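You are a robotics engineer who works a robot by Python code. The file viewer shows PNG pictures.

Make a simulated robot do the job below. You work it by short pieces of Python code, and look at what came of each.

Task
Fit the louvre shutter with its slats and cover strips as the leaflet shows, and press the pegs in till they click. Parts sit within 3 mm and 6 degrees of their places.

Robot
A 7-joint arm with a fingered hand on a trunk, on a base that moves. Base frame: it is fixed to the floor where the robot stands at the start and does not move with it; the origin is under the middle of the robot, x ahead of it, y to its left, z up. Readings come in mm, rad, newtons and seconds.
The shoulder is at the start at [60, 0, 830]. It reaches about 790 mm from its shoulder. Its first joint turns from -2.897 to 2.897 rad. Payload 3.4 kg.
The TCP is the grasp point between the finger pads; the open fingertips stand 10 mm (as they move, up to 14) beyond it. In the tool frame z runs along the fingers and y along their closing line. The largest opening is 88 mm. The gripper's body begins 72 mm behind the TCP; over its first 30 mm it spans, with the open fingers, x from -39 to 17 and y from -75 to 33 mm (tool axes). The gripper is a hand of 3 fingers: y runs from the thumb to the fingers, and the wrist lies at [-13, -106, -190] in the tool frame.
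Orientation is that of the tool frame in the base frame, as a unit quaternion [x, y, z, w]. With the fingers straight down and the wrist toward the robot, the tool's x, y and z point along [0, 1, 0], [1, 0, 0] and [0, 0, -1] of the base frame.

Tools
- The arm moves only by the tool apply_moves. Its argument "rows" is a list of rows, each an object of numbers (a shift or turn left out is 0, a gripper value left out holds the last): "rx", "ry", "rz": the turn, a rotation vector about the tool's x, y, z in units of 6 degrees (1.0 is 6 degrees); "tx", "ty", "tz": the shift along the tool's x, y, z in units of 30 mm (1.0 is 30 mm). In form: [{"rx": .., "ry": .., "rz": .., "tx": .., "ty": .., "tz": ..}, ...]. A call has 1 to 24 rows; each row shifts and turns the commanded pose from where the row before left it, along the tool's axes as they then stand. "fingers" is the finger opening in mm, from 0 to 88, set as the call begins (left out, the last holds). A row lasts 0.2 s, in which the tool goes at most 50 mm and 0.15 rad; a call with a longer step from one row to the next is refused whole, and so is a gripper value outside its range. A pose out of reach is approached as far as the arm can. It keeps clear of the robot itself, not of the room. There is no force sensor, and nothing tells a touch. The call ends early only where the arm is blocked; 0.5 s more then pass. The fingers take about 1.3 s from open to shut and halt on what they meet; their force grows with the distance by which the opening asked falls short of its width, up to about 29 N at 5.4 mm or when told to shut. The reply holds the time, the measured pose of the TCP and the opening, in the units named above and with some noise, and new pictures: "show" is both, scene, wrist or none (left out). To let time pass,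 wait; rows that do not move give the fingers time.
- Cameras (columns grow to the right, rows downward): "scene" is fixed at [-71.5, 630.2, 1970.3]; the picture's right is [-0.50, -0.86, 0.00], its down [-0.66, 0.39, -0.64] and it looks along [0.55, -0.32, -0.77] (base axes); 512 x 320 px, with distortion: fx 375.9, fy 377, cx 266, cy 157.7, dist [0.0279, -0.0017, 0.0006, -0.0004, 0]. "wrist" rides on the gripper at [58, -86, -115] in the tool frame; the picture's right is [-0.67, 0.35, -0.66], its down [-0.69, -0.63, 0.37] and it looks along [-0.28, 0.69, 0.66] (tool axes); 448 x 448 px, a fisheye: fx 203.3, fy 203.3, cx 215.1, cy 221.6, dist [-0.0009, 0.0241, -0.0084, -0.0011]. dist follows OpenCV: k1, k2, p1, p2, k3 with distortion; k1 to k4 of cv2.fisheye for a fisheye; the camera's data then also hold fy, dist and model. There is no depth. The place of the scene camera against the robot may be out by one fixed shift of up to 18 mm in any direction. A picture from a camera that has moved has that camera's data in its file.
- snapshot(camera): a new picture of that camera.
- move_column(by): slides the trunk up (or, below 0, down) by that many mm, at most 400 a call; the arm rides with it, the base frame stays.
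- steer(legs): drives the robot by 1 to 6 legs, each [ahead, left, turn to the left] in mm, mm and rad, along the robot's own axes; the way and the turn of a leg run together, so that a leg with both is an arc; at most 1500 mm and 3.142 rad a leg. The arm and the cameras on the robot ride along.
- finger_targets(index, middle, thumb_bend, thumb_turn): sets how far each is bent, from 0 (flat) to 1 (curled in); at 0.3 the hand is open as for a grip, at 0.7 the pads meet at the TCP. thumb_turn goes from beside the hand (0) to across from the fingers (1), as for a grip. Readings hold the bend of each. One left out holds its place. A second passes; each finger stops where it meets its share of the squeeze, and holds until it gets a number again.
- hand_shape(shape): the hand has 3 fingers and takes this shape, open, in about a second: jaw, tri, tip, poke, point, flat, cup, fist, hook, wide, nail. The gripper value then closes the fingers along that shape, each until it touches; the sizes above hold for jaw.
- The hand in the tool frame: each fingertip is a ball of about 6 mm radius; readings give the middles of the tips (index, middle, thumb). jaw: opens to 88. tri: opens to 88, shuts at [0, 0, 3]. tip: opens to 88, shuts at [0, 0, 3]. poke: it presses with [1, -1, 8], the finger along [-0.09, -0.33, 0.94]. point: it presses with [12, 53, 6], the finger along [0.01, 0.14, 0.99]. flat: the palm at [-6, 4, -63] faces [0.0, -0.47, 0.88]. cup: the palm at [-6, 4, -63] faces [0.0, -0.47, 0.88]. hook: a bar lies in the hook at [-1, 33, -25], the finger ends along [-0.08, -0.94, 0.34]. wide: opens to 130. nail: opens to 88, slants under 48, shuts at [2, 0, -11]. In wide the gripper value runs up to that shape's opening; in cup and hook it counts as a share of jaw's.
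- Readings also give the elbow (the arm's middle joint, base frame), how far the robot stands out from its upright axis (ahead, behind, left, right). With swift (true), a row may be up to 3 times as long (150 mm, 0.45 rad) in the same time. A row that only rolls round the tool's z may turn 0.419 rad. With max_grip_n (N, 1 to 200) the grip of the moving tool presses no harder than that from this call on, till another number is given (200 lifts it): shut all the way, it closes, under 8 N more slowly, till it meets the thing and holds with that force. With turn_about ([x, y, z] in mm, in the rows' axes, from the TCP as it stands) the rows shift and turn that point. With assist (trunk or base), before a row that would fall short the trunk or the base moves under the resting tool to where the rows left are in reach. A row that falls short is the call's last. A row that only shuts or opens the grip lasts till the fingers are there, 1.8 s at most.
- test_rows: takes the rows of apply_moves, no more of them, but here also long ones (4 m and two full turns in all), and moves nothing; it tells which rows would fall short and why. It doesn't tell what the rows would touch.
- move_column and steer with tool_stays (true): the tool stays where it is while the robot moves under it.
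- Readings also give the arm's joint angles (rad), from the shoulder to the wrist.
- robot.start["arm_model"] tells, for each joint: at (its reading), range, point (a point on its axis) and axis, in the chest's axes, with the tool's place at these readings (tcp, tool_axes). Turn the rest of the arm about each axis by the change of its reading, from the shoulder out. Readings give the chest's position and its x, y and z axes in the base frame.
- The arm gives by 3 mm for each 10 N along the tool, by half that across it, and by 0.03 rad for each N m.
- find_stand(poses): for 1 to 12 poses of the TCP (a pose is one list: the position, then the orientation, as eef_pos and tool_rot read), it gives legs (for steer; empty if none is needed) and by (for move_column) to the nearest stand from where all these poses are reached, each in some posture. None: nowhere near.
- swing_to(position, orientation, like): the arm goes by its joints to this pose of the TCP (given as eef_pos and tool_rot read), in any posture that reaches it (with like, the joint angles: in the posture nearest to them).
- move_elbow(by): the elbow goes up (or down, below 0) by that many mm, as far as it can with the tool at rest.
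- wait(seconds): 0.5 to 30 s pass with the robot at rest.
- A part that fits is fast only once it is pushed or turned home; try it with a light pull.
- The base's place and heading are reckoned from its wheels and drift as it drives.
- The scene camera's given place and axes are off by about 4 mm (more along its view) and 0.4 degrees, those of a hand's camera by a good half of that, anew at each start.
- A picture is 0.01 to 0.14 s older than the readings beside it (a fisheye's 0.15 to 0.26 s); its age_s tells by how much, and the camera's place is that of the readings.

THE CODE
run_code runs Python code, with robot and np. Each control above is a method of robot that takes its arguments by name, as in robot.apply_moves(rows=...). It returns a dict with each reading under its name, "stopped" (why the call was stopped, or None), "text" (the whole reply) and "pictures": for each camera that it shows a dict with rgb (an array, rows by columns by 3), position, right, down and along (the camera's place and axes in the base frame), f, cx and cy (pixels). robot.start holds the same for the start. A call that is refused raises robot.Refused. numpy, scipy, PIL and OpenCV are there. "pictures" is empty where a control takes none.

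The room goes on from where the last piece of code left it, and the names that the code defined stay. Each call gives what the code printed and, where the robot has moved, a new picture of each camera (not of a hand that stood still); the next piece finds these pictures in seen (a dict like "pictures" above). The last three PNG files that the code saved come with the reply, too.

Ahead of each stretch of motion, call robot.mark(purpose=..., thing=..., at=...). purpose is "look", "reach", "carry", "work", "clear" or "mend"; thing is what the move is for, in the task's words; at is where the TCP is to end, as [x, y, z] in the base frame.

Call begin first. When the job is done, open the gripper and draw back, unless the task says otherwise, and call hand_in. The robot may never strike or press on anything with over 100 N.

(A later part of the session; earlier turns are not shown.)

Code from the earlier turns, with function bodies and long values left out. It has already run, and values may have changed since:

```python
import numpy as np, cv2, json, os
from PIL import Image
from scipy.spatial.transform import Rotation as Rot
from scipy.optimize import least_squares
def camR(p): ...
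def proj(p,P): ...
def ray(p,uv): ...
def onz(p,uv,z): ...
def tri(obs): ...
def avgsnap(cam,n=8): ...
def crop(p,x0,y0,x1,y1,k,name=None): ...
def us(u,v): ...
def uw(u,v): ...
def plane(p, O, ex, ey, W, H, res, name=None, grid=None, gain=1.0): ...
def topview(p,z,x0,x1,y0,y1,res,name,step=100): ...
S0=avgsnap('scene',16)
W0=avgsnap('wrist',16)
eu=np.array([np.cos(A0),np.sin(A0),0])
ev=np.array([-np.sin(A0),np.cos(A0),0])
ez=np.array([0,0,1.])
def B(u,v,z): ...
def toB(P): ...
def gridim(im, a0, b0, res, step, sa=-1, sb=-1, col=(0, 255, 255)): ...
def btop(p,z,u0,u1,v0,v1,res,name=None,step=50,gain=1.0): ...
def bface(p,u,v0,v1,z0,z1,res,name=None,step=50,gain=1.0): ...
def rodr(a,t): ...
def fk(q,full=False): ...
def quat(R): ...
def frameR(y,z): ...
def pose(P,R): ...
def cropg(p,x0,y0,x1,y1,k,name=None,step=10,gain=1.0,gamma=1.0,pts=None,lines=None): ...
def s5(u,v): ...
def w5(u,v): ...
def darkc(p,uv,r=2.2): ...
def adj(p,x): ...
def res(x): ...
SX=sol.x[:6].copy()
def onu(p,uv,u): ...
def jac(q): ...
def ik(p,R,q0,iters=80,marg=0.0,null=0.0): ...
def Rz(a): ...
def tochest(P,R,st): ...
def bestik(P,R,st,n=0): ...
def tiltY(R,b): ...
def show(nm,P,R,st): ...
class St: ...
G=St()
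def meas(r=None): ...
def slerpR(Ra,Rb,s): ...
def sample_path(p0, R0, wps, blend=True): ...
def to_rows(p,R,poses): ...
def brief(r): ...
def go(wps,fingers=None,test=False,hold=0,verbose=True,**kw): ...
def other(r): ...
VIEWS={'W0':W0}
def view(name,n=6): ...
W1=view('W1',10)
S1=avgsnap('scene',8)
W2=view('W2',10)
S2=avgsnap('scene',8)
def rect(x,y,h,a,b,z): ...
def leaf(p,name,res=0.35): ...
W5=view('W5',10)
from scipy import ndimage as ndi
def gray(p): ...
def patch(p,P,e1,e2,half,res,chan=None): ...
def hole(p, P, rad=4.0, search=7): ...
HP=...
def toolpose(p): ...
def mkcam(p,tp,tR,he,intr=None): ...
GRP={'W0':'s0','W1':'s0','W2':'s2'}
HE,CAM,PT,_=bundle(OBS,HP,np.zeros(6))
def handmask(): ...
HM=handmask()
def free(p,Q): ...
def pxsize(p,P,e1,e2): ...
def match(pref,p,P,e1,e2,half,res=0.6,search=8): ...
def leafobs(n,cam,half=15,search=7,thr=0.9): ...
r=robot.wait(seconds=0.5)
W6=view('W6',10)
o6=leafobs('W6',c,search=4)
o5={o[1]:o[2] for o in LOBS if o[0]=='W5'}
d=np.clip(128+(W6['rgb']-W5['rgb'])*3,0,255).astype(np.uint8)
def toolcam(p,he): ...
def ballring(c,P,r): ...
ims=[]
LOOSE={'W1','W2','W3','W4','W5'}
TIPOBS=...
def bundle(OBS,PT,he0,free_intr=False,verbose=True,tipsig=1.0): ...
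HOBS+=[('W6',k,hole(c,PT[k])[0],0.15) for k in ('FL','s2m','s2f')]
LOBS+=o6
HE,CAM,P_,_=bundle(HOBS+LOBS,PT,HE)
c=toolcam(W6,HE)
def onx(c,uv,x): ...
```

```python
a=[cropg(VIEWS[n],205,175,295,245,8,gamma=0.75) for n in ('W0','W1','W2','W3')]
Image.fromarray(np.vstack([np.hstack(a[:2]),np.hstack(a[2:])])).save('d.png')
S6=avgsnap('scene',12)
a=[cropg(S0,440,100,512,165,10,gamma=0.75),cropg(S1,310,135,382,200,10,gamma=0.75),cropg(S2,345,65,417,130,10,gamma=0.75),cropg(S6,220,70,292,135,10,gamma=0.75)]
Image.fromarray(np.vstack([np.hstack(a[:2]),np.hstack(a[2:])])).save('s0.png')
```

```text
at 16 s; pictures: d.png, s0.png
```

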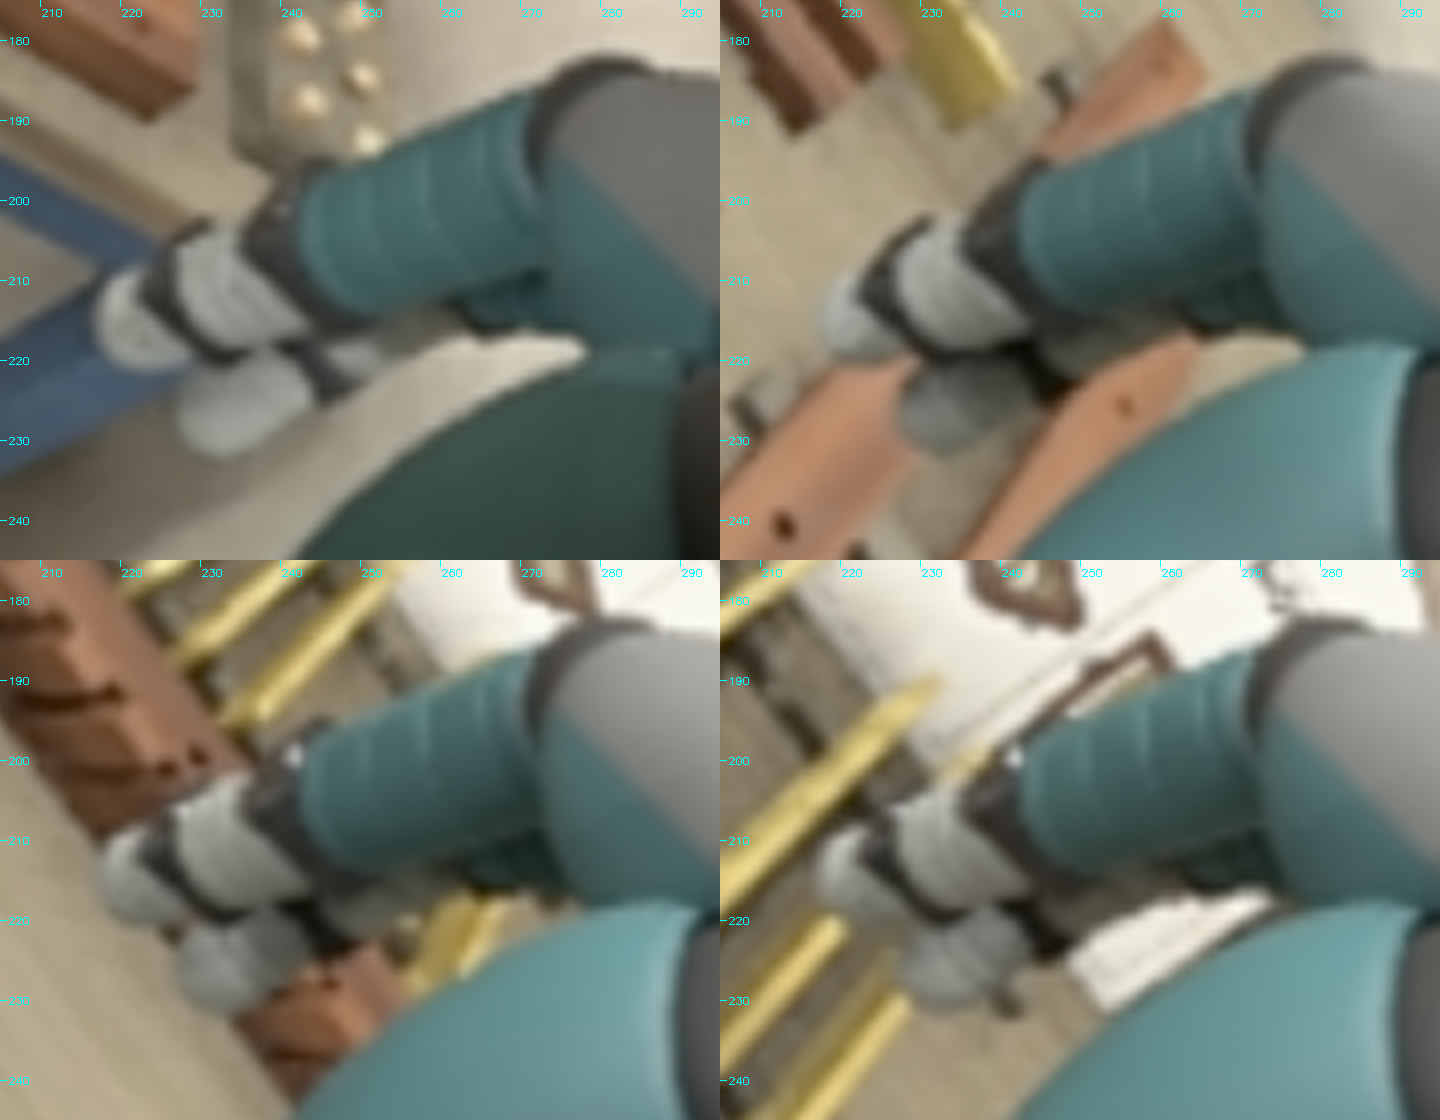

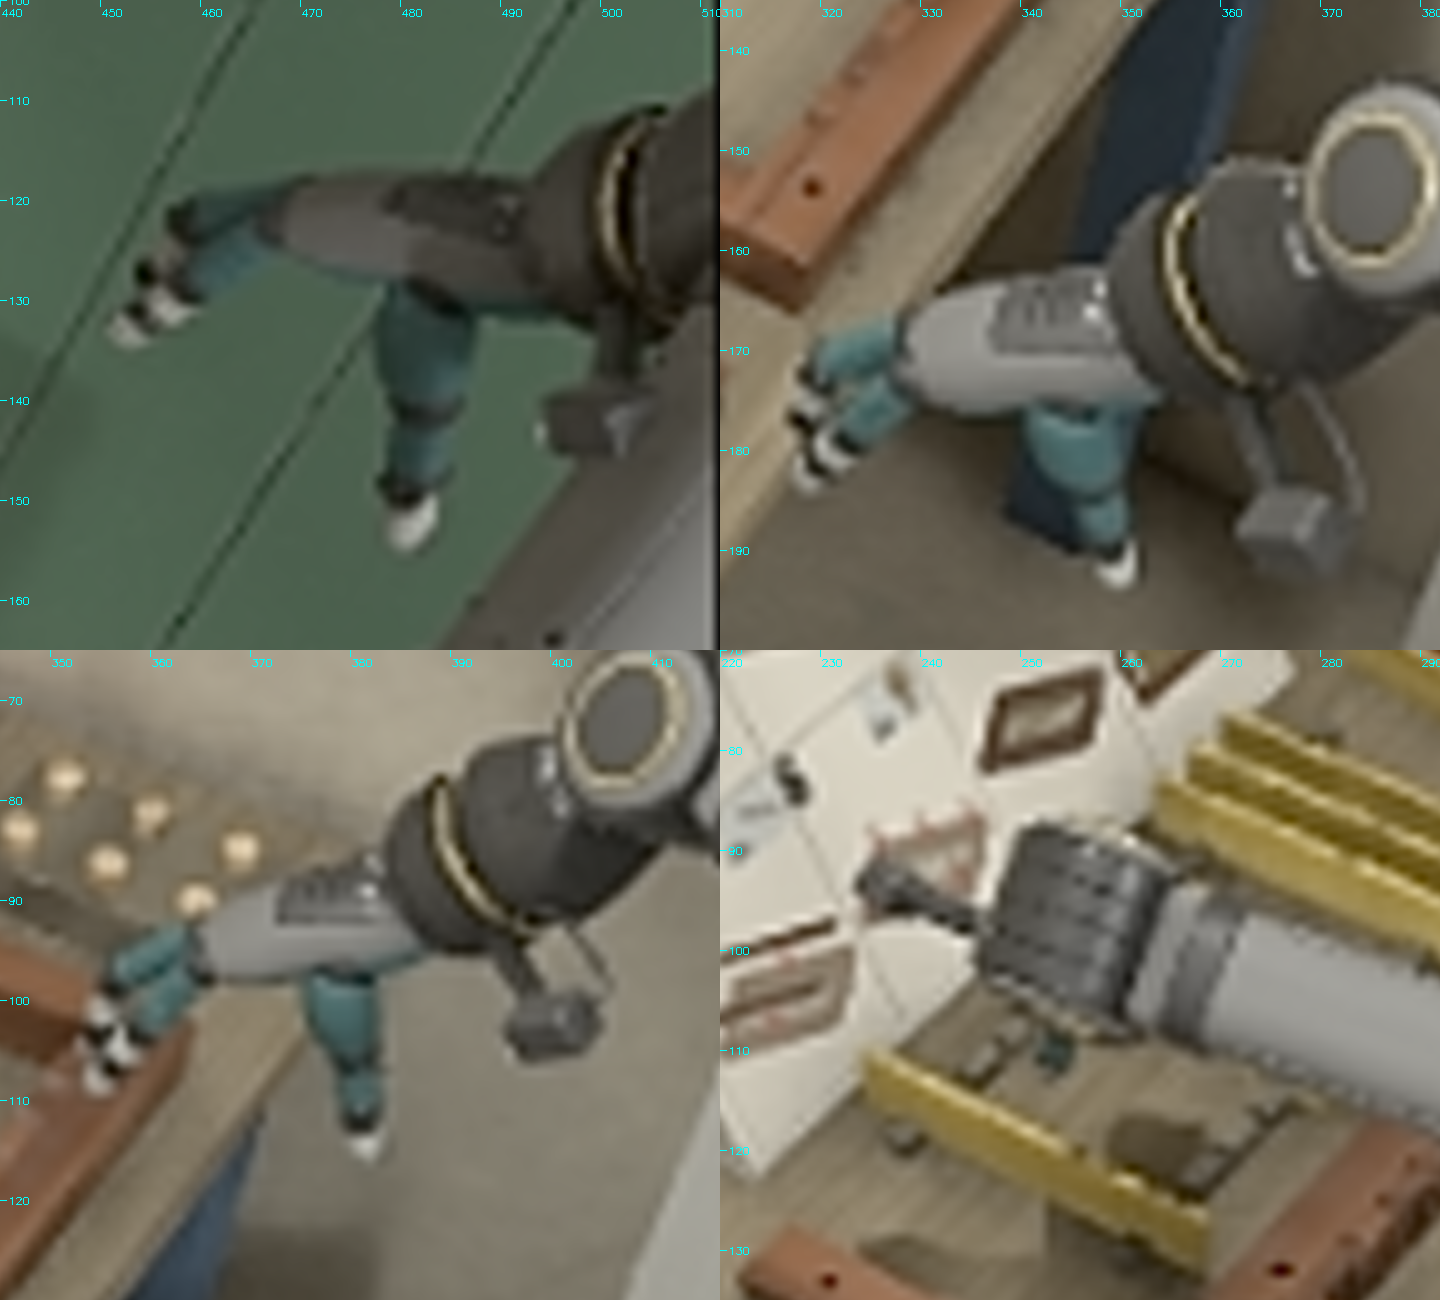

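```python
def scene_in_tool(S,rd,tipuv):
    S=adj(S,SX); e,R=meas(rd); q=dict(S); Rc=R.T@camR(S); q['position']=R.T@(S['position']-e); q['right'],q['down'],q['along']=Rc.T
    d=np.mean([tipuv[i]-proj(q,rd['fingertips'][i])[0] for i in tipuv],0); q['cx']+=d[0]; q['cy']+=d[1]; print(d); return q
a0=scene_in_tool(S0,robot.start,{0:np.array([452.6,132.9]),2:np.array([480.6,153.0])})
a1=scene_in_tool(S1,W1['read'],{0:np.array([318.7,182.6]),2:np.array([349.8,192.0])})
c=toolcam(W6,HE)
J={'iMCP':[(467,123.5),(328.5,174),(279,194)],'iPIP':[(458.6,129),(322.8,178.6),(245,205)],'iDIP':[(454.6,131.5),(319.8,181),(230,211)],
   'tCMC':[(483,129.5),(346,176),(298,238)],'tMCP':[(481.8,141.5),(347.6,184.5),(231,286)],'tIP':[(481,149.3),(349,189.5),(193,307)]}
for k,(u0,u1,uw_) in J.items():
    P,e=tri([(a0,np.array(u0,float)),(a1,np.array(u1,float)),(c,np.array(uw_,float))]); print(k,P.round(1),e)
```

```text
[-0.35374439 -0.06072694]
[-0.15005236  1.12078419]
iMCP [  9.7  24.2 -64.5] [array([ 0.11, -0.1 ]), array([ 0.13, -0.3 ]), array([-2.07, -0.68])]
iPIP [  8.1  38.6 -29.1] [array([ 0.18, -0.52]), array([0.06, 0.03]), array([-1.94,  0.22])]
iDIP [ 6.1 46.6 -8.8] [array([-0.05, -0.31]), array([0.1 , 0.12]), array([-0.47,  0.34])]
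tCMC [ 11.  -25.7 -83. ] [array([0.71, 0.33]), array([-0.55, -0.04]), array([ 0.12, -1.24])]
tMCP [  7.6 -38.  -44.6] [array([ 0.25, -0.25]), array([ 0.02, -0.36]), array([-4.13, -0.69])]
tIP [  3.  -46.  -15.5] [array([-0.09, -0.24]), array([-0.03, -0.03]), array([-1.19,  0.98])]
at 16 s; pictures: none, as the robot has not moved
```

```python
def sampleRGB(p,uv):
    return cv2.remap(p['rgb'].astype(np.float32),uv[...,0].astype(np.float32),uv[...,1].astype(np.float32),cv2.INTER_CUBIC)
def spl(p):
    if 'spl' not in p: p['spl']=[ndi.spline_filter(p['rgb'][...,c].astype(float),3) for c in range(3)]
    return p['spl']
def sampleRGB(p,uv):
    S=spl(p); return np.stack([ndi.map_coordinates(S[c],[uv[...,1],uv[...,0]],order=3,prefilter=False,mode='nearest') for c in range(3)],-1)
def find_edges(c,P0,P1,n,search,w=None,mask=None,mingrad=4,tspan=1.0):
    # gives list of (s along segment, pixel found, normal); w: colour weights with sign (rise toward +normal), None: any edge
    s=(np.arange(n)+.5)/n; Q=P0+s[:,None]*(P1-P0); uv=proj(c,Q); t=proj(c,Q+0.001*(P1-P0))-uv; t/=np.linalg.norm(t,axis=1)[:,None]; nr=np.c_[-t[:,1],t[:,0]]
    d=np.arange(-search-1,search+1.01,0.1); tt=np.linspace(-tspan,tspan,3)
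    U=uv[:,None,None,:]+d[None,:,None,None]*nr[:,None,None,:]+tt[None,None,:,None]*t[:,None,None,:]
    I=sampleRGB(c,U).mean(2); Gd=(I[:,10:]-I[:,:-10]); dd=d[5:-5]
    M=HM if mask is None else mask
    ui=np.round(uv).astype(int); ok=(ui>=2).all(1)&(ui<446).all(1); ok&=M[np.clip(ui[:,1],0,447),np.clip(ui[:,0],0,447)]==0
    out=[]
    for i in np.where(ok)[0]:
        if w is None: g=np.linalg.norm(Gd[i],axis=1)/1.73
        else:
            wv,inside=w; sg=np.sign((proj(c,Q[i]+0.5*inside)[0]-uv[i])@nr[i]); g=sg*Gd[i]@np.array(wv,float)
        pk=np.where((g[1:-1]>=g[:-2])&(g[1:-1]>g[2:])&(np.abs(dd[1:-1])<=search)&(g[1:-1]>mingrad))[0]+1
        if len(pk)==0: continue
        j=pk[np.argmax(g[pk]*np.exp(-0.5*(dd[pk]/(search*0.9))**2))]
        out.append((s[i],uv[i]+dd[j]*nr[i],nr[i],g[j]))
    return out
def fit_edges(model,x0,sig0,searches=(3,2,1.2),verbose=True,sigpx=0.3,prior=None):
    # model(x) -> list of (cam,P0,P1,n,w[,mask]); the list must keep its length
    x=np.array(x0,float); xp=x.copy() if prior is None else np.array(prior,float); sig0=np.array(sig0,float)
    for se in searches:
        segs=model(x); F=[find_edges(s[0],s[1],s[2],s[3],se,s[4],s[5] if len(s)>5 else None) for s in segs]
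        F=[(i,np.array([f[0] for f in Fi]),np.array([f[1] for f in Fi]),np.array([f[2] for f in Fi])) for i,Fi in enumerate(F) if len(Fi)]
        def res(x):
            segs=model(x); r=[((proj(segs[i][0],segs[i][1]+s[:,None]*(segs[i][2]-segs[i][1]))-uv)*nr).sum(1)/sigpx for i,s,uv,nr in F]
            return np.concatenate(r+[(x-xp)/sig0])
        sol=least_squares(res,x,x_scale=np.minimum(sig0,1),loss='cauchy',f_scale=1.5); x=sol.x
    r=res(x)[:-len(x)]*sigpx; sd=np.sqrt(np.diag(np.linalg.pinv(sol.jac.T@sol.jac)))
    if verbose: print('n',len(r),'med|r| %.2f'%np.median(np.abs(r)),'x',x.round(3),'sd',sd.round(3))
    G.F=F; G.r=r
    return x,sd
YEL=[0.5,0.5,-1.0]; BRI=[1/3,1/3,1/3]
def slat_axes(yaw,roll,pitch=0):
    # columns: long axis, face normal (to the left), width (up); roll>0: top leans to -v
    Rb=np.stack([eu,ev,ez],1); return Rb@Rz(yaw)@rodr(np.array([1.,0,0]),roll)@rodr(np.array([0,1.,0]),pitch)
def box_edges(C,A,dims):
    h=np.array(dims)/2; E=[]
    for ax in range(3):
        o=[i for i in range(3) if i!=ax]
        for s1 in(-1,1):
            for s2 in (-1,1):
                m=C+s1*h[o[0]]*A[:,o[0]]+s2*h[o[1]]*A[:,o[1]]
                E.append((m-h[ax]*A[:,ax],m+h[ax]*A[:,ax],ax,(o[0],s1),(o[1],s2)))
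    return E
def box_lines(C,A,dims,cam=None):
    L=[]
    for P0,P1,ax,f1,f2 in box_edges(C,A,dims):
        if cam is None or any((cam['position']-P0)@(f[1]*A[:,f[0]])>0 for f in (f1,f2)): L.append([P0,P1])
    return L
CAM['W6']['rgb']=W6['rgb']
for n in ('W3','W4','W6'):
    print(n,toB(CAM[n]['position']).round(1))
P1,e=tri([(CAM['W4'],(157/2.5,632/2.5)),(CAM['W5'],(578/2.5,790/2.5)),(CAM['W3'],(312/2.5,341/2.5))]); print(toB(P1),e)
P2,e=tri([(CAM['W4'],(203/2.5,373/2.5)),(CAM['W5'],(228/2.5,569/2.5)),(CAM['W3'],(446/2.5,306/2.5))]); print(toB(P2),e)
A=slat_axes(0,0); C=B(896,-322,841.5-17)
a=[cropg(CAM['W6'],80,210,245,335,5,lines=box_lines(C,A,(180,6,34),CAM['W6'])),cropg(CAM['W4'],40,140,105,265,5,lines=box_lines(C,A,(180,6,34),CAM['W4'])),cropg(CAM['W3'],110,70,190,195,5,lines=box_lines(C,A,(180,6,34),CAM['W3']))]
Image.fromarray(np.hstack(a)).save('d.png')
```

```text
W3 [ 554.3 -496.6 1113.4]
W4 [ 708.9 -341.4 1068.7]
W6 [ 885.4 -237.  1034. ]
[ 808.97304734 -321.55239405  836.75297271] [array([0.18, 0.62]), array([-0.21,  0.26]), array([ 0.32, -0.19])]
[ 988.03756073 -321.85341623  837.10742934] [array([-0.18,  0.9 ]), array([-0.03,  1.67]), array([ 1.18, -0.32])]
at 16 s; pictures: d.png
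```

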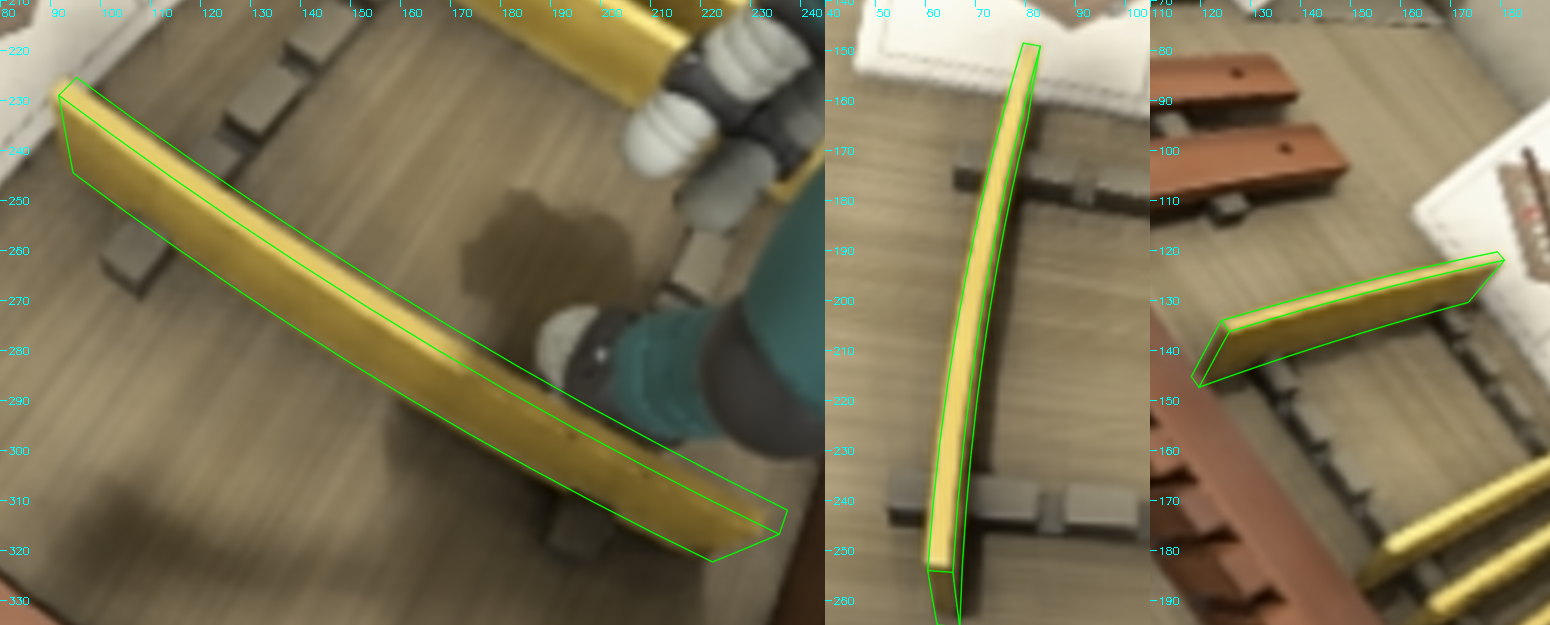

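```python
def box_plan(cam,C,A,dims,internal=True,minpx=2.2):
    # which edges to use in this view, with the way into the body
    plan=[]; E=box_edges(C,A,dims)
    for i,(P0,P1,ax,f1,f2) in enumerate(E):
        v=[(cam['position']-P0)@(f[1]*A[:,f[0]])>0 for f in (f1,f2)]
        if not any(v): continue
        L=np.linalg.norm(np.diff(proj(cam,[P0,P1]),axis=0))
        if L<2.5: continue
        n=max(1,int(L/3))
        if all(v):
            m=(P0+P1)/2; t=proj(cam,m+0.5*A[:,ax])[0]-proj(cam,m)[0]; t/=np.linalg.norm(t); nr=np.array([-t[1],t[0]])
            wd=min(abs((proj(cam,m-g[1]*A[:,g[0]]*dims[g[0]])[0]-proj(cam,m)[0])@nr) for g in (f1,f2))
            if internal and wd>minpx: plan.append((i,n,None))
        else:
            g=f2 if v[0] else f1; plan.append((i,n,g))
    return plan
def box_segs(cam,plan,C,A,dims,mask=None,wv=YEL):
    E=box_edges(C,A,dims); out=[]
    for i,n,g in plan:
        P0,P1=E[i][:2]; d=(P1-P0); k=min(0.3,1.5/np.linalg.norm(d))
        out.append((cam,P0+k*d,P1-k*d,n,None if (g is None or wv is None) else (wv,-g[1]*A[:,g[0]]),mask))
    return out
def slat_from(x):
    A=slat_axes(x[3],x[4],x[5]); return B(*x[:3])-A[:,2]*x[8]/2,A,x[6:9]
x0=np.array([898.5,-321.5,837.5,0,0,0,180,5.5,31])
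cams=[CAM[n] for n in ('W2','W3','W4','W5','W6')]
for wv in (YEL,None):
    plans=[box_plan(c,*slat_from(x0)) for c in cams]
    xs,sd=fit_edges(lambda x:[s for c,pl in zip(cams,plans) for s in box_segs(c,pl,*slat_from(x),wv=wv)],x0,[5,5,5,.05,.05,.02,5,2,5],searches=(2,1.5,1.2))
C,A,dm=slat_from(xs)
a=[cropg(CAM['W6'],80,210,245,335,5,lines=box_lines(C,A,dm,CAM['W6'])),cropg(CAM['W4'],40,145,105,270,5,lines=box_lines(C,A,dm,CAM['W4'])),cropg(CAM['W3'],110,70,190,195,5,lines=box_lines(C,A,dm,CAM['W3']))]
Image.fromarray(np.hstack(a)).save('d.png')
a=[btop(CAM['W3'],837.6,530,800,-700,-260,0.3,None,0,1.3)[600:],btop(CAM['W3'],837.6,530,800,-700,-260,0.3,None,0,1.3)[:300],btop(CAM['W4'],837.6,530,800,-700,-260,0.3,None,0,1.3)[:300],btop(CAM['W4'],837.6,530,800,-700,-260,0.3,None,0,1.3)[600:]]
Image.fromarray(gridim(np.vstack(a),-260,0,0.3,50)).save('t0.png')
a=[bface(CAM[n],u,-700,-260,790,850,0.3,None,10,1.6) for n,u in (('W2',746),('W3',746),('W4',584))]
Image.fromarray(np.vstack(a)).save('t1.png')
```

```text
n 351 med|r| 0.10 x [ 899.682 -321.194  838.919   -0.006    0.025   -0.003  177.176    5.883   28.482] sd [0.233 0.058 0.144 0.001 0.004 0.002 0.458 0.067 0.349]
n 348 med|r| 0.10 x [ 899.074 -321.365  838.427   -0.004    0.004   -0.007  179.814    5.883   30.197] sd [0.193 0.059 0.147 0.001 0.003 0.002 0.354 0.064 0.294]
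at 16 s; pictures: d.png, t0.png, t1.png
```

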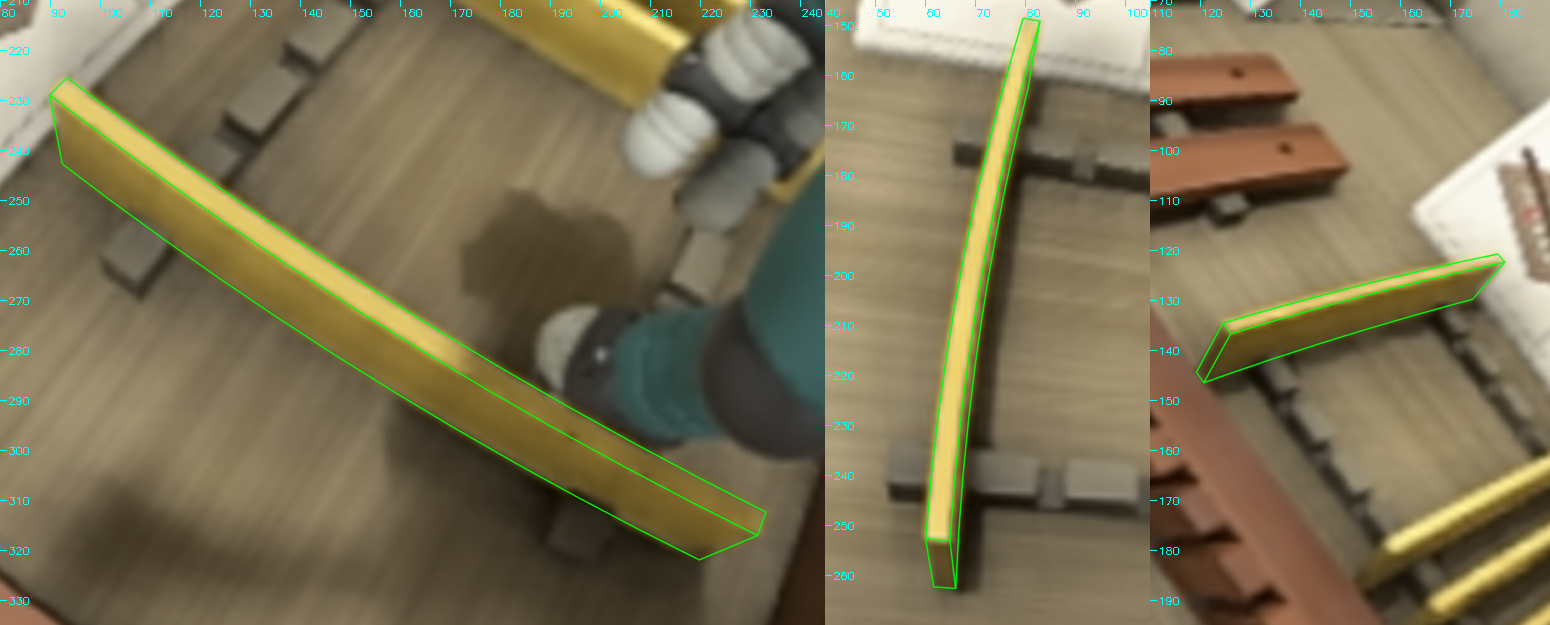

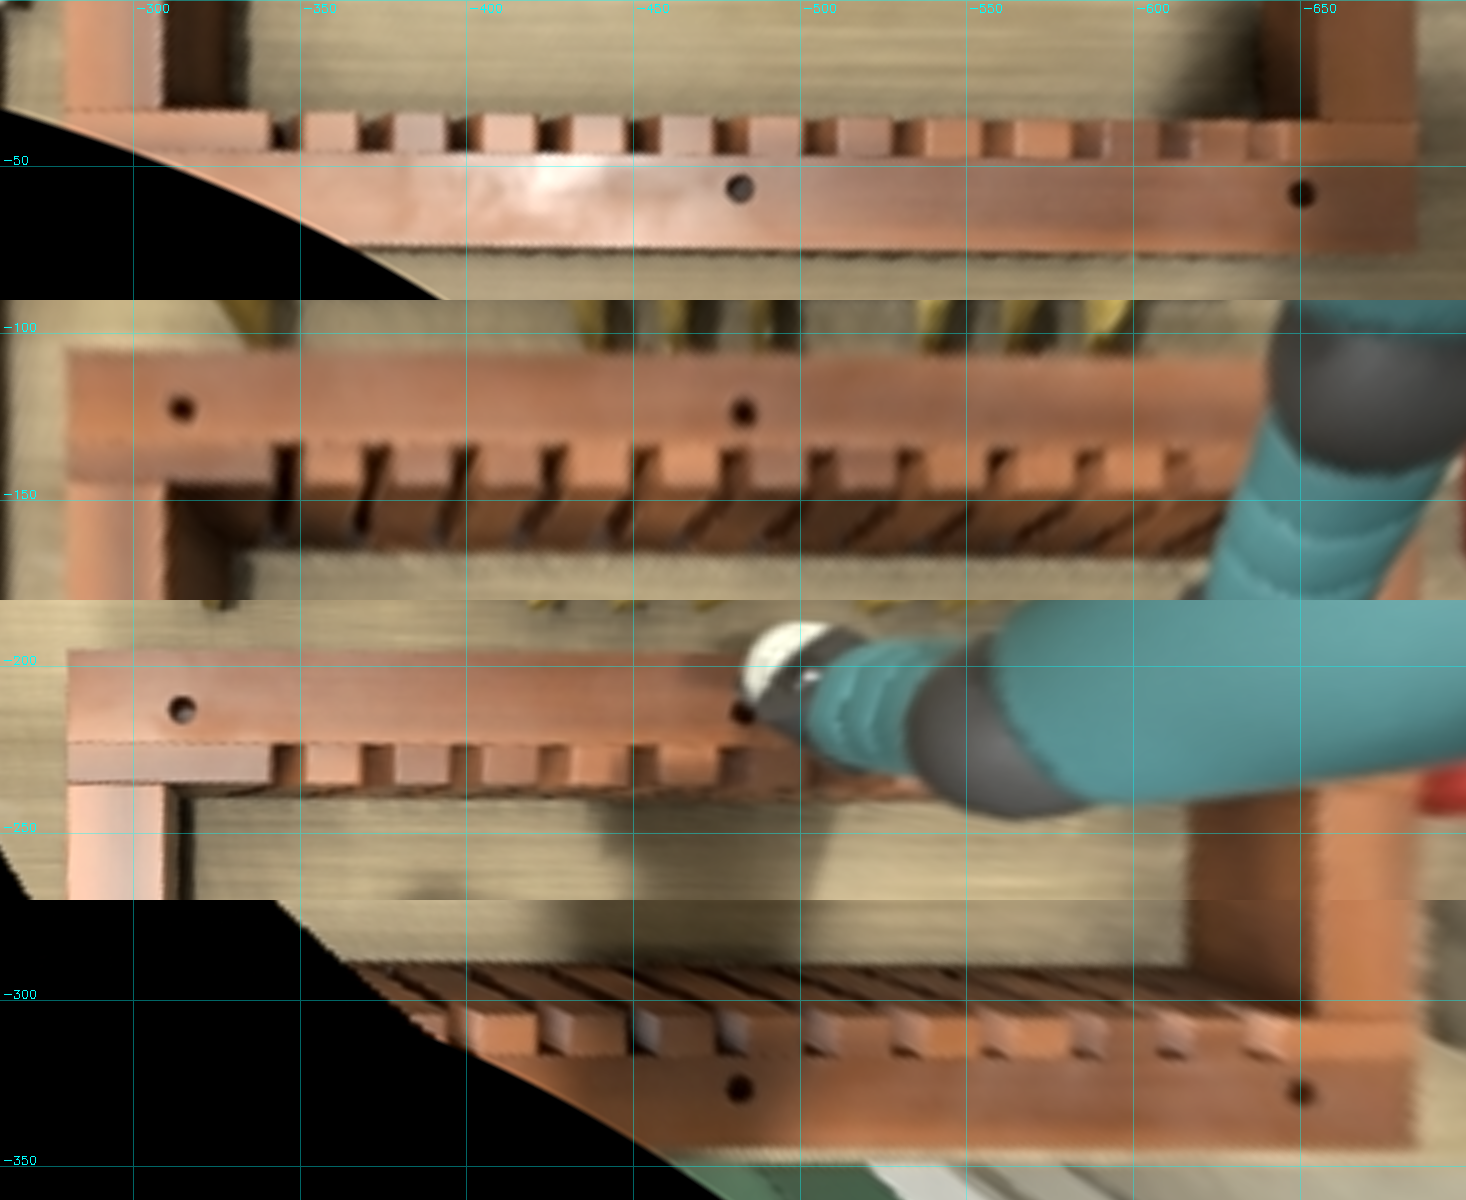

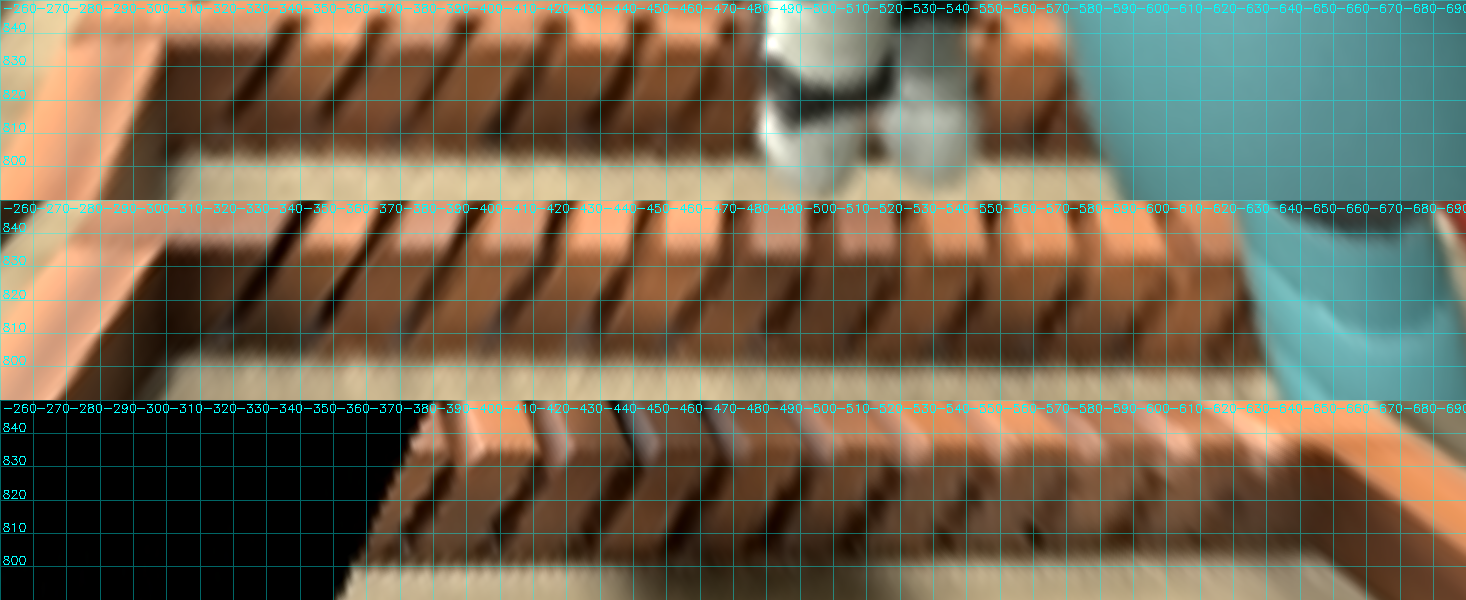

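```python
SL0=slat_from(xs)
d=(PT['NL']-PT['NR'])/np.linalg.norm(PT['NL']-PT['NR']); d2=PT['FL']+PT['FM']-PT['NL']-PT['NM']
A0=0.6*(np.arctan2(d[1],d[0])-np.pi/2)+0.4*np.arctan2(d2[1],d2[0]); print(np.degrees(A0))
eu=np.array([np.cos(A0),np.sin(A0),0]); ev=np.array([-np.sin(A0),np.cos(A0),0])
for k in HP:
    if k in PT: print(k,toB(PT[k]).round(1))
PT['FR']=PT['FM']+PT['NR']-PT['NM']
FC=toB((PT['NM']+PT['FM'])/2); print(FC)
def bface2(p,u,v0,v1,z0,z1,res,gain):
    im=plane(p,B(u,v1,z1),-ev,-ez,v1-v0,z1-z0,res,gain=gain); return gridim(im,v1,z1,res,20)
a=[bface2(CAM[n],u,v0,v0+160,796,846,0.11,2.0) for n,u,v0 in (('W3',FC[0]+80.3,-480),('W3',FC[0]+80.3,-640),('W4',FC[0]-80.3,-540))]
Image.fromarray(np.vstack(a)).save('t1.png')
a=[btop(CAM['W4'],837.6,735,780,-460,-300,0.11,None,10,1.3),btop(CAM['W3'],837.6,555,600,-500,-340,0.11,None,10,1.3),btop(CAM['W3'],837.6,555,600,-660,-500,0.11,None,10,1.3)]
Image.fromarray(np.vstack(a)).save('t0.png')
```

```text
24.349036637385492
NL [ 567.4 -308.9  837.6]
NM [ 567.1 -477.5  837.7]
NR [ 567.  -646.2  837.6]
FL [ 769.8 -308.5  837.6]
FM [ 769.7 -477.1  837.6]
s1n [ 596.8 -142.3  823.9]
s1m [ 765.5 -143.7  823.9]
s1f [ 934.7 -144.5  823.9]
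s2n [ 589.1 -208.   823.9]
s2m [ 757.6 -207.4  823.9]
s2f [ 926.3 -207.   823.9]
[ 668.41524835 -477.30157654  837.64845783]
at 16 s; pictures: t1.png, t0.png
```

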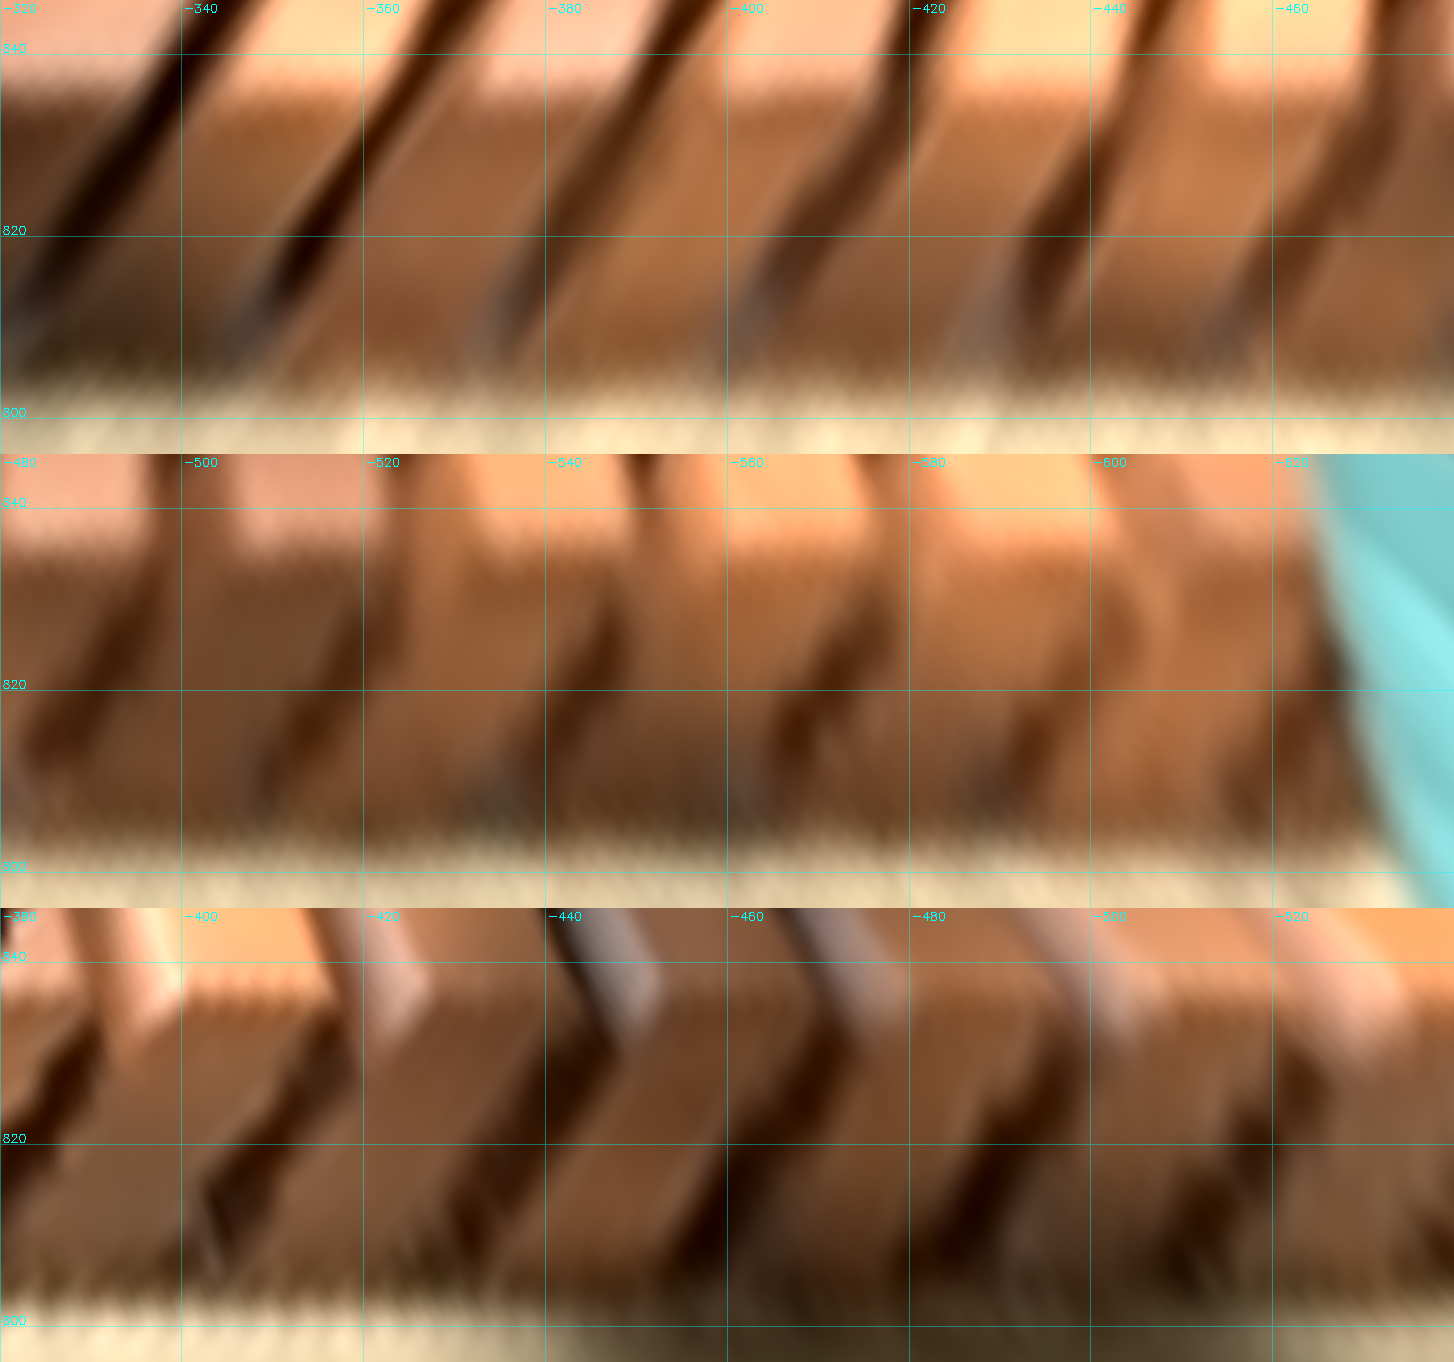

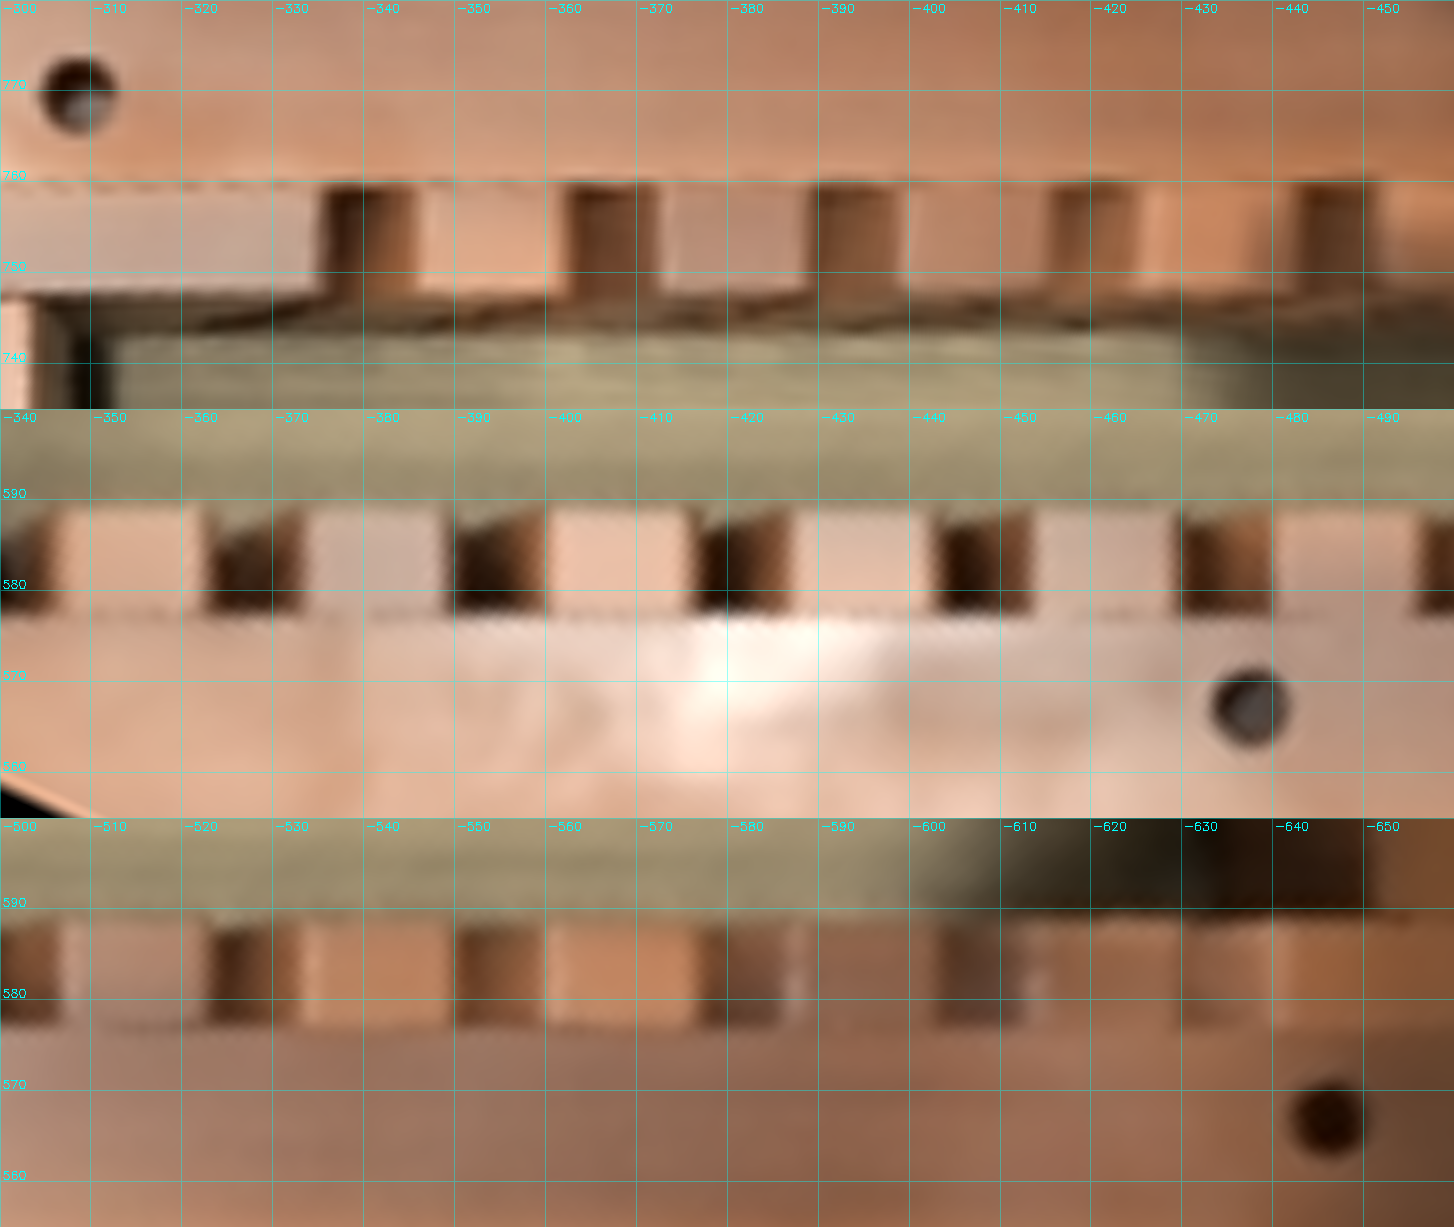

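```python
R_rack=frameR(-ev,-ez); R_nat=frameR(eu,-ez)
C,A,dm=SL0; top=C+A[:,2]*dm[2]/2; print(toB(top),toB(A[:,0]))
Rg=tiltY(frameR(-np.cross(ez,A[:,0]),-ez),20)
tgt=top-25*A[:,0]-4.2*ez
G.off=CAM['W6']['tp2']-G.cp; G.offR=CAM['W6']['tR2']@G.cR.T; print('off',toB(G.off),Rot.from_matrix(G.offR).as_rotvec())
def cmd(P,R): return P-G.off,G.offR.T@R
def W(P,R,s,*a): return (*cmd(P,R),s,*a)
def settle_view(name,n=8):
    p=view(name,n); p['tp'],p['tR']=toolpose(p); gray(p); spl(p); CAM[name]=mkcam(p,p['tp'],p['tR'],HE); CAM[name]['tp2']=p['tp']; CAM[name]['tR2']=p['tR']; return CAM[name]
robot.mark(purpose='reach',thing='slat',at=tgt.tolist())
r=go([W(tgt+15*ez,Rg,25),W(tgt,Rg,12)],hold=2)
c=settle_view('W7')
print(toB(c['tp']-tgt))
cropg(c,0,60,380,448,3,'w0.png',step=20,lines=box_lines(C,A,dm,c),pts=[PT[k] for k in PT]);
```

```text
[ 901.57559743 -314.2789934   838.42712745] [0.99997128 0.0036598  0.00663617]
off [ 0.91708106 -0.55970385  2.32248972] [-0.00035845  0.00040339 -0.00304523]
t=16.8 pos=[926.7  74.4 834.6] B=[ 874.9 -314.3  834.6] w=26.2 q=[1.861, -1.405, 1.871, 0.684, 0.518, 1.374, 1.979] elbow=[582.1, -72.4, 1017.9] stop=None err [-0.7 -0.5  2.9] [-0.001 -0.002 -0.002]
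[-0.87571222  0.31223689  0.34836488]
at 17 s; pictures: scene, wrist, w0.png
```

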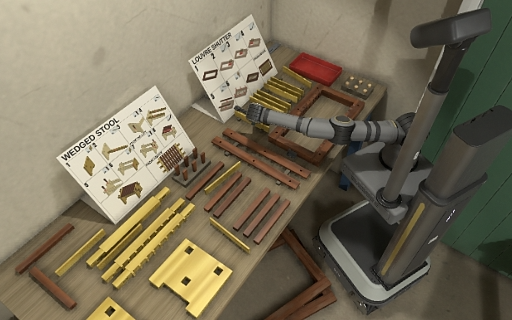

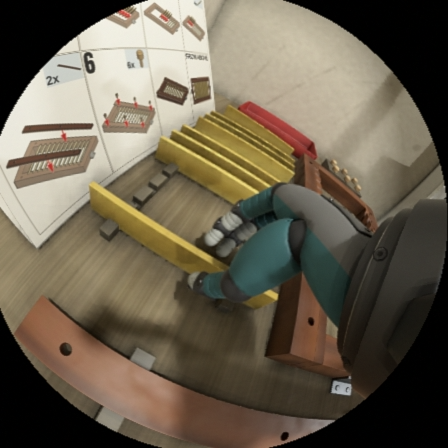

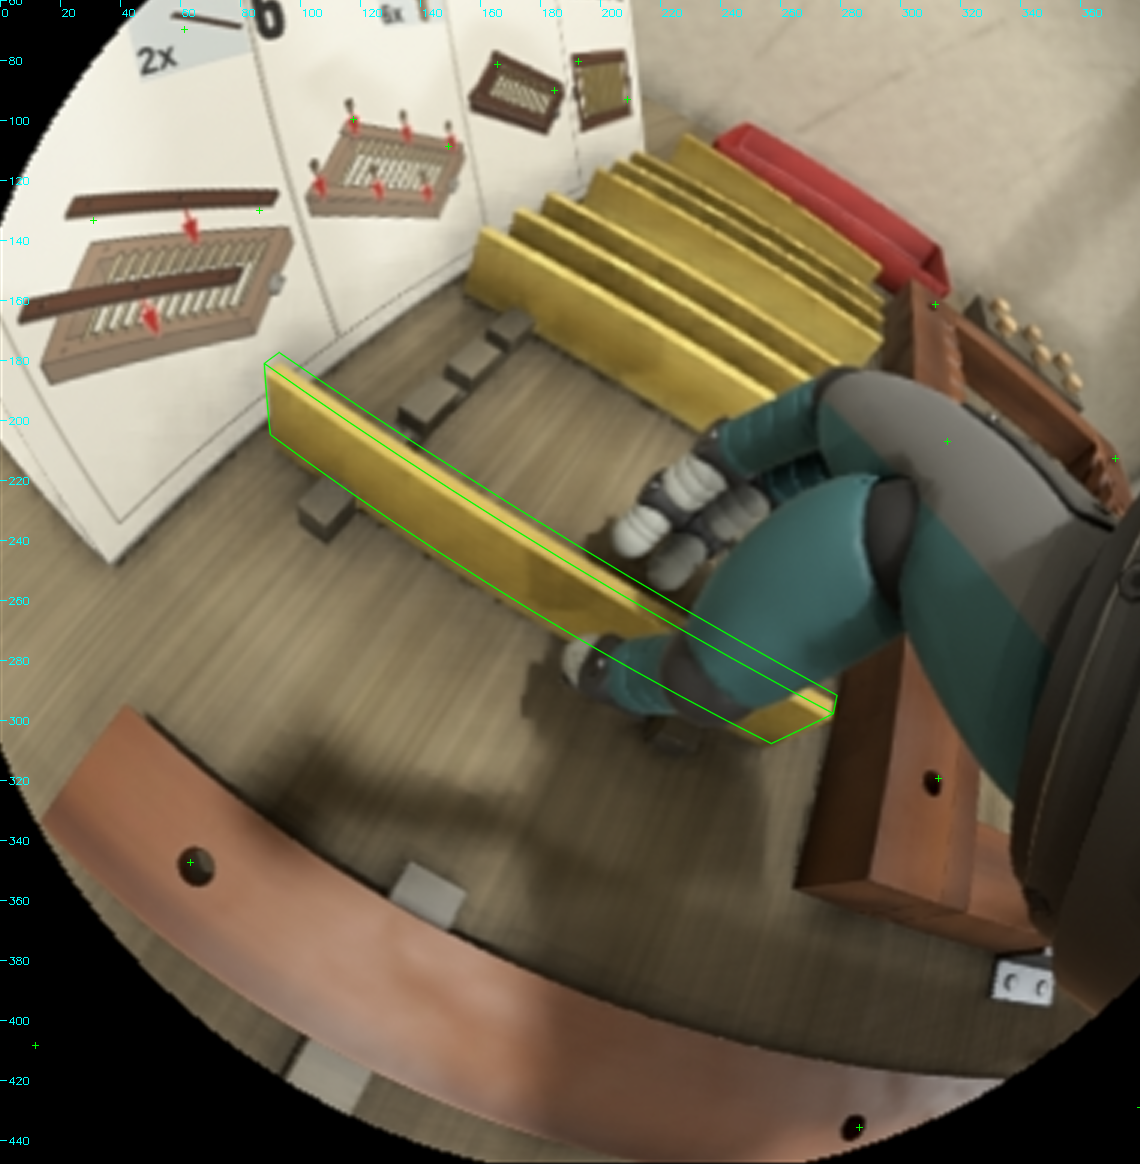

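```python
def addview(n,holes,leaf_=True):
    global HOBS,LOBS
    c=CAM[n]; HOBS=[o for o in HOBS if o[0]!=n]; LOBS=[o for o in LOBS if o[0]!=n]
    for k in holes:
        uv,P,r_,top_=hole(c,PT[k],search=5); print(k,toB(P-PT[k]).round(1),round(r_,2),round(top_,2)); HOBS.append((n,k,uv,0.2))
    if leaf_: LOBS+=leafobs(n,c,search=5)
def rebundle(**kw):
    global HE,CAM
    HE,C_,P_,_=bundle(HOBS+LOBS,PT,HE,**kw); PT.update(P_); CAM.update(C_)
    if 'FR' not in P_: PT['FR']=PT['FM']+PT['NR']-PT['NM']
    for k in ('NL','NM','NR','FL','FM','FR'): print(k,toB(PT[k]).round(1),end=' ')
    print()
addview('W7',['FL','s2f','s2m']); rebundle()
x0=np.r_[toB(top)+[1,0,-2],0,0,0,181,6,30]
cams=[CAM[n] for n in ('W2','W3','W4','W5','W6','W7')]
plans=[box_plan(c,*slat_from(x0)) for c in cams]
xs,sd=fit_edges(lambda x:[s for c,pl in zip(cams,plans) for s in box_segs(c,pl,*slat_from(x),wv=None)],x0,[5,5,5,.05,.05,.02,5,2,5],searches=(2,1.5,1.2))
c=CAM['W7']; print(toB(c['tp2']))
C,A,dm=slat_from(xs)
cropg(c,60,150,300,330,5,'w0.png',step=20,lines=box_lines(C,A,dm,c));
```

```text
FL [2.2 2.5 0. ] 3.9 0.74
s2f [-1.5  0.   0. ] 4.04 0.7
s2m [2.1 0.1 0. ] 3.87 0.86
cost 38.5 n 261 he [ 1.02 -0.38  1.22] [1.2 0.2 0.8] sd [0.58 0.68 0.87] [1.8 1.6 2.1] intr [-0.  0.  0.] [0. 0. 0.]
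W0 32 rms 0.06 [-0.03 -0.03  0.06] [-0.5 -0.8 -0. ]
W1 6 rms 0.05 [ 0.71  0.72 -1.01] [ 1.3 -0.8 -0. ]
W2 30 rms 0.05 [ 0.13 -0.05 -2.02] [ 2.5  3.7 -0.4]
W3 31 rms 0.05 [-1.07 -0.15  0.86] [ 0.6 -3.3 -2.1]
W4 26 rms 0.07 [-1.53 -2.13 -0.29] [-0.7  3.4  9.4]
W5 18 rms 0.03 [-0.23 -2.71 -0.83] [-0.2  1.7  7.4]
W6 18 rms 0.06 [-0.35  0.41 -1.08] [ 0.9 -0.7 -0.9]
W7 12 rms 0.05 [ 0.45 -0.23  1.46] [-0.3  0.6  0.4]
groups ['s0', 's2'] [ 6.4191 -6.9515 -0.0039  8.1914  0.7056 -0.0045]
NL [ 565.6 -308.8  836. ] NM [ 565.4 -478.2  836. ] NR [ 565.3 -647.8  836. ] FL [ 768.9 -308.4  836. ] FM [ 768.9 -477.8  836. ] FR [ 768.8 -647.3  836. ] 
n 486 med|r| 0.10 x [ 901.475 -314.163  836.727    0.003    0.001   -0.002  180.948    5.936   30.584] sd [0.159 0.051 0.095 0.001 0.003 0.002 0.286 0.047 0.209]
[ 876.15351399 -314.28642421  835.86622917]
at 17 s; pictures: w0.png
```

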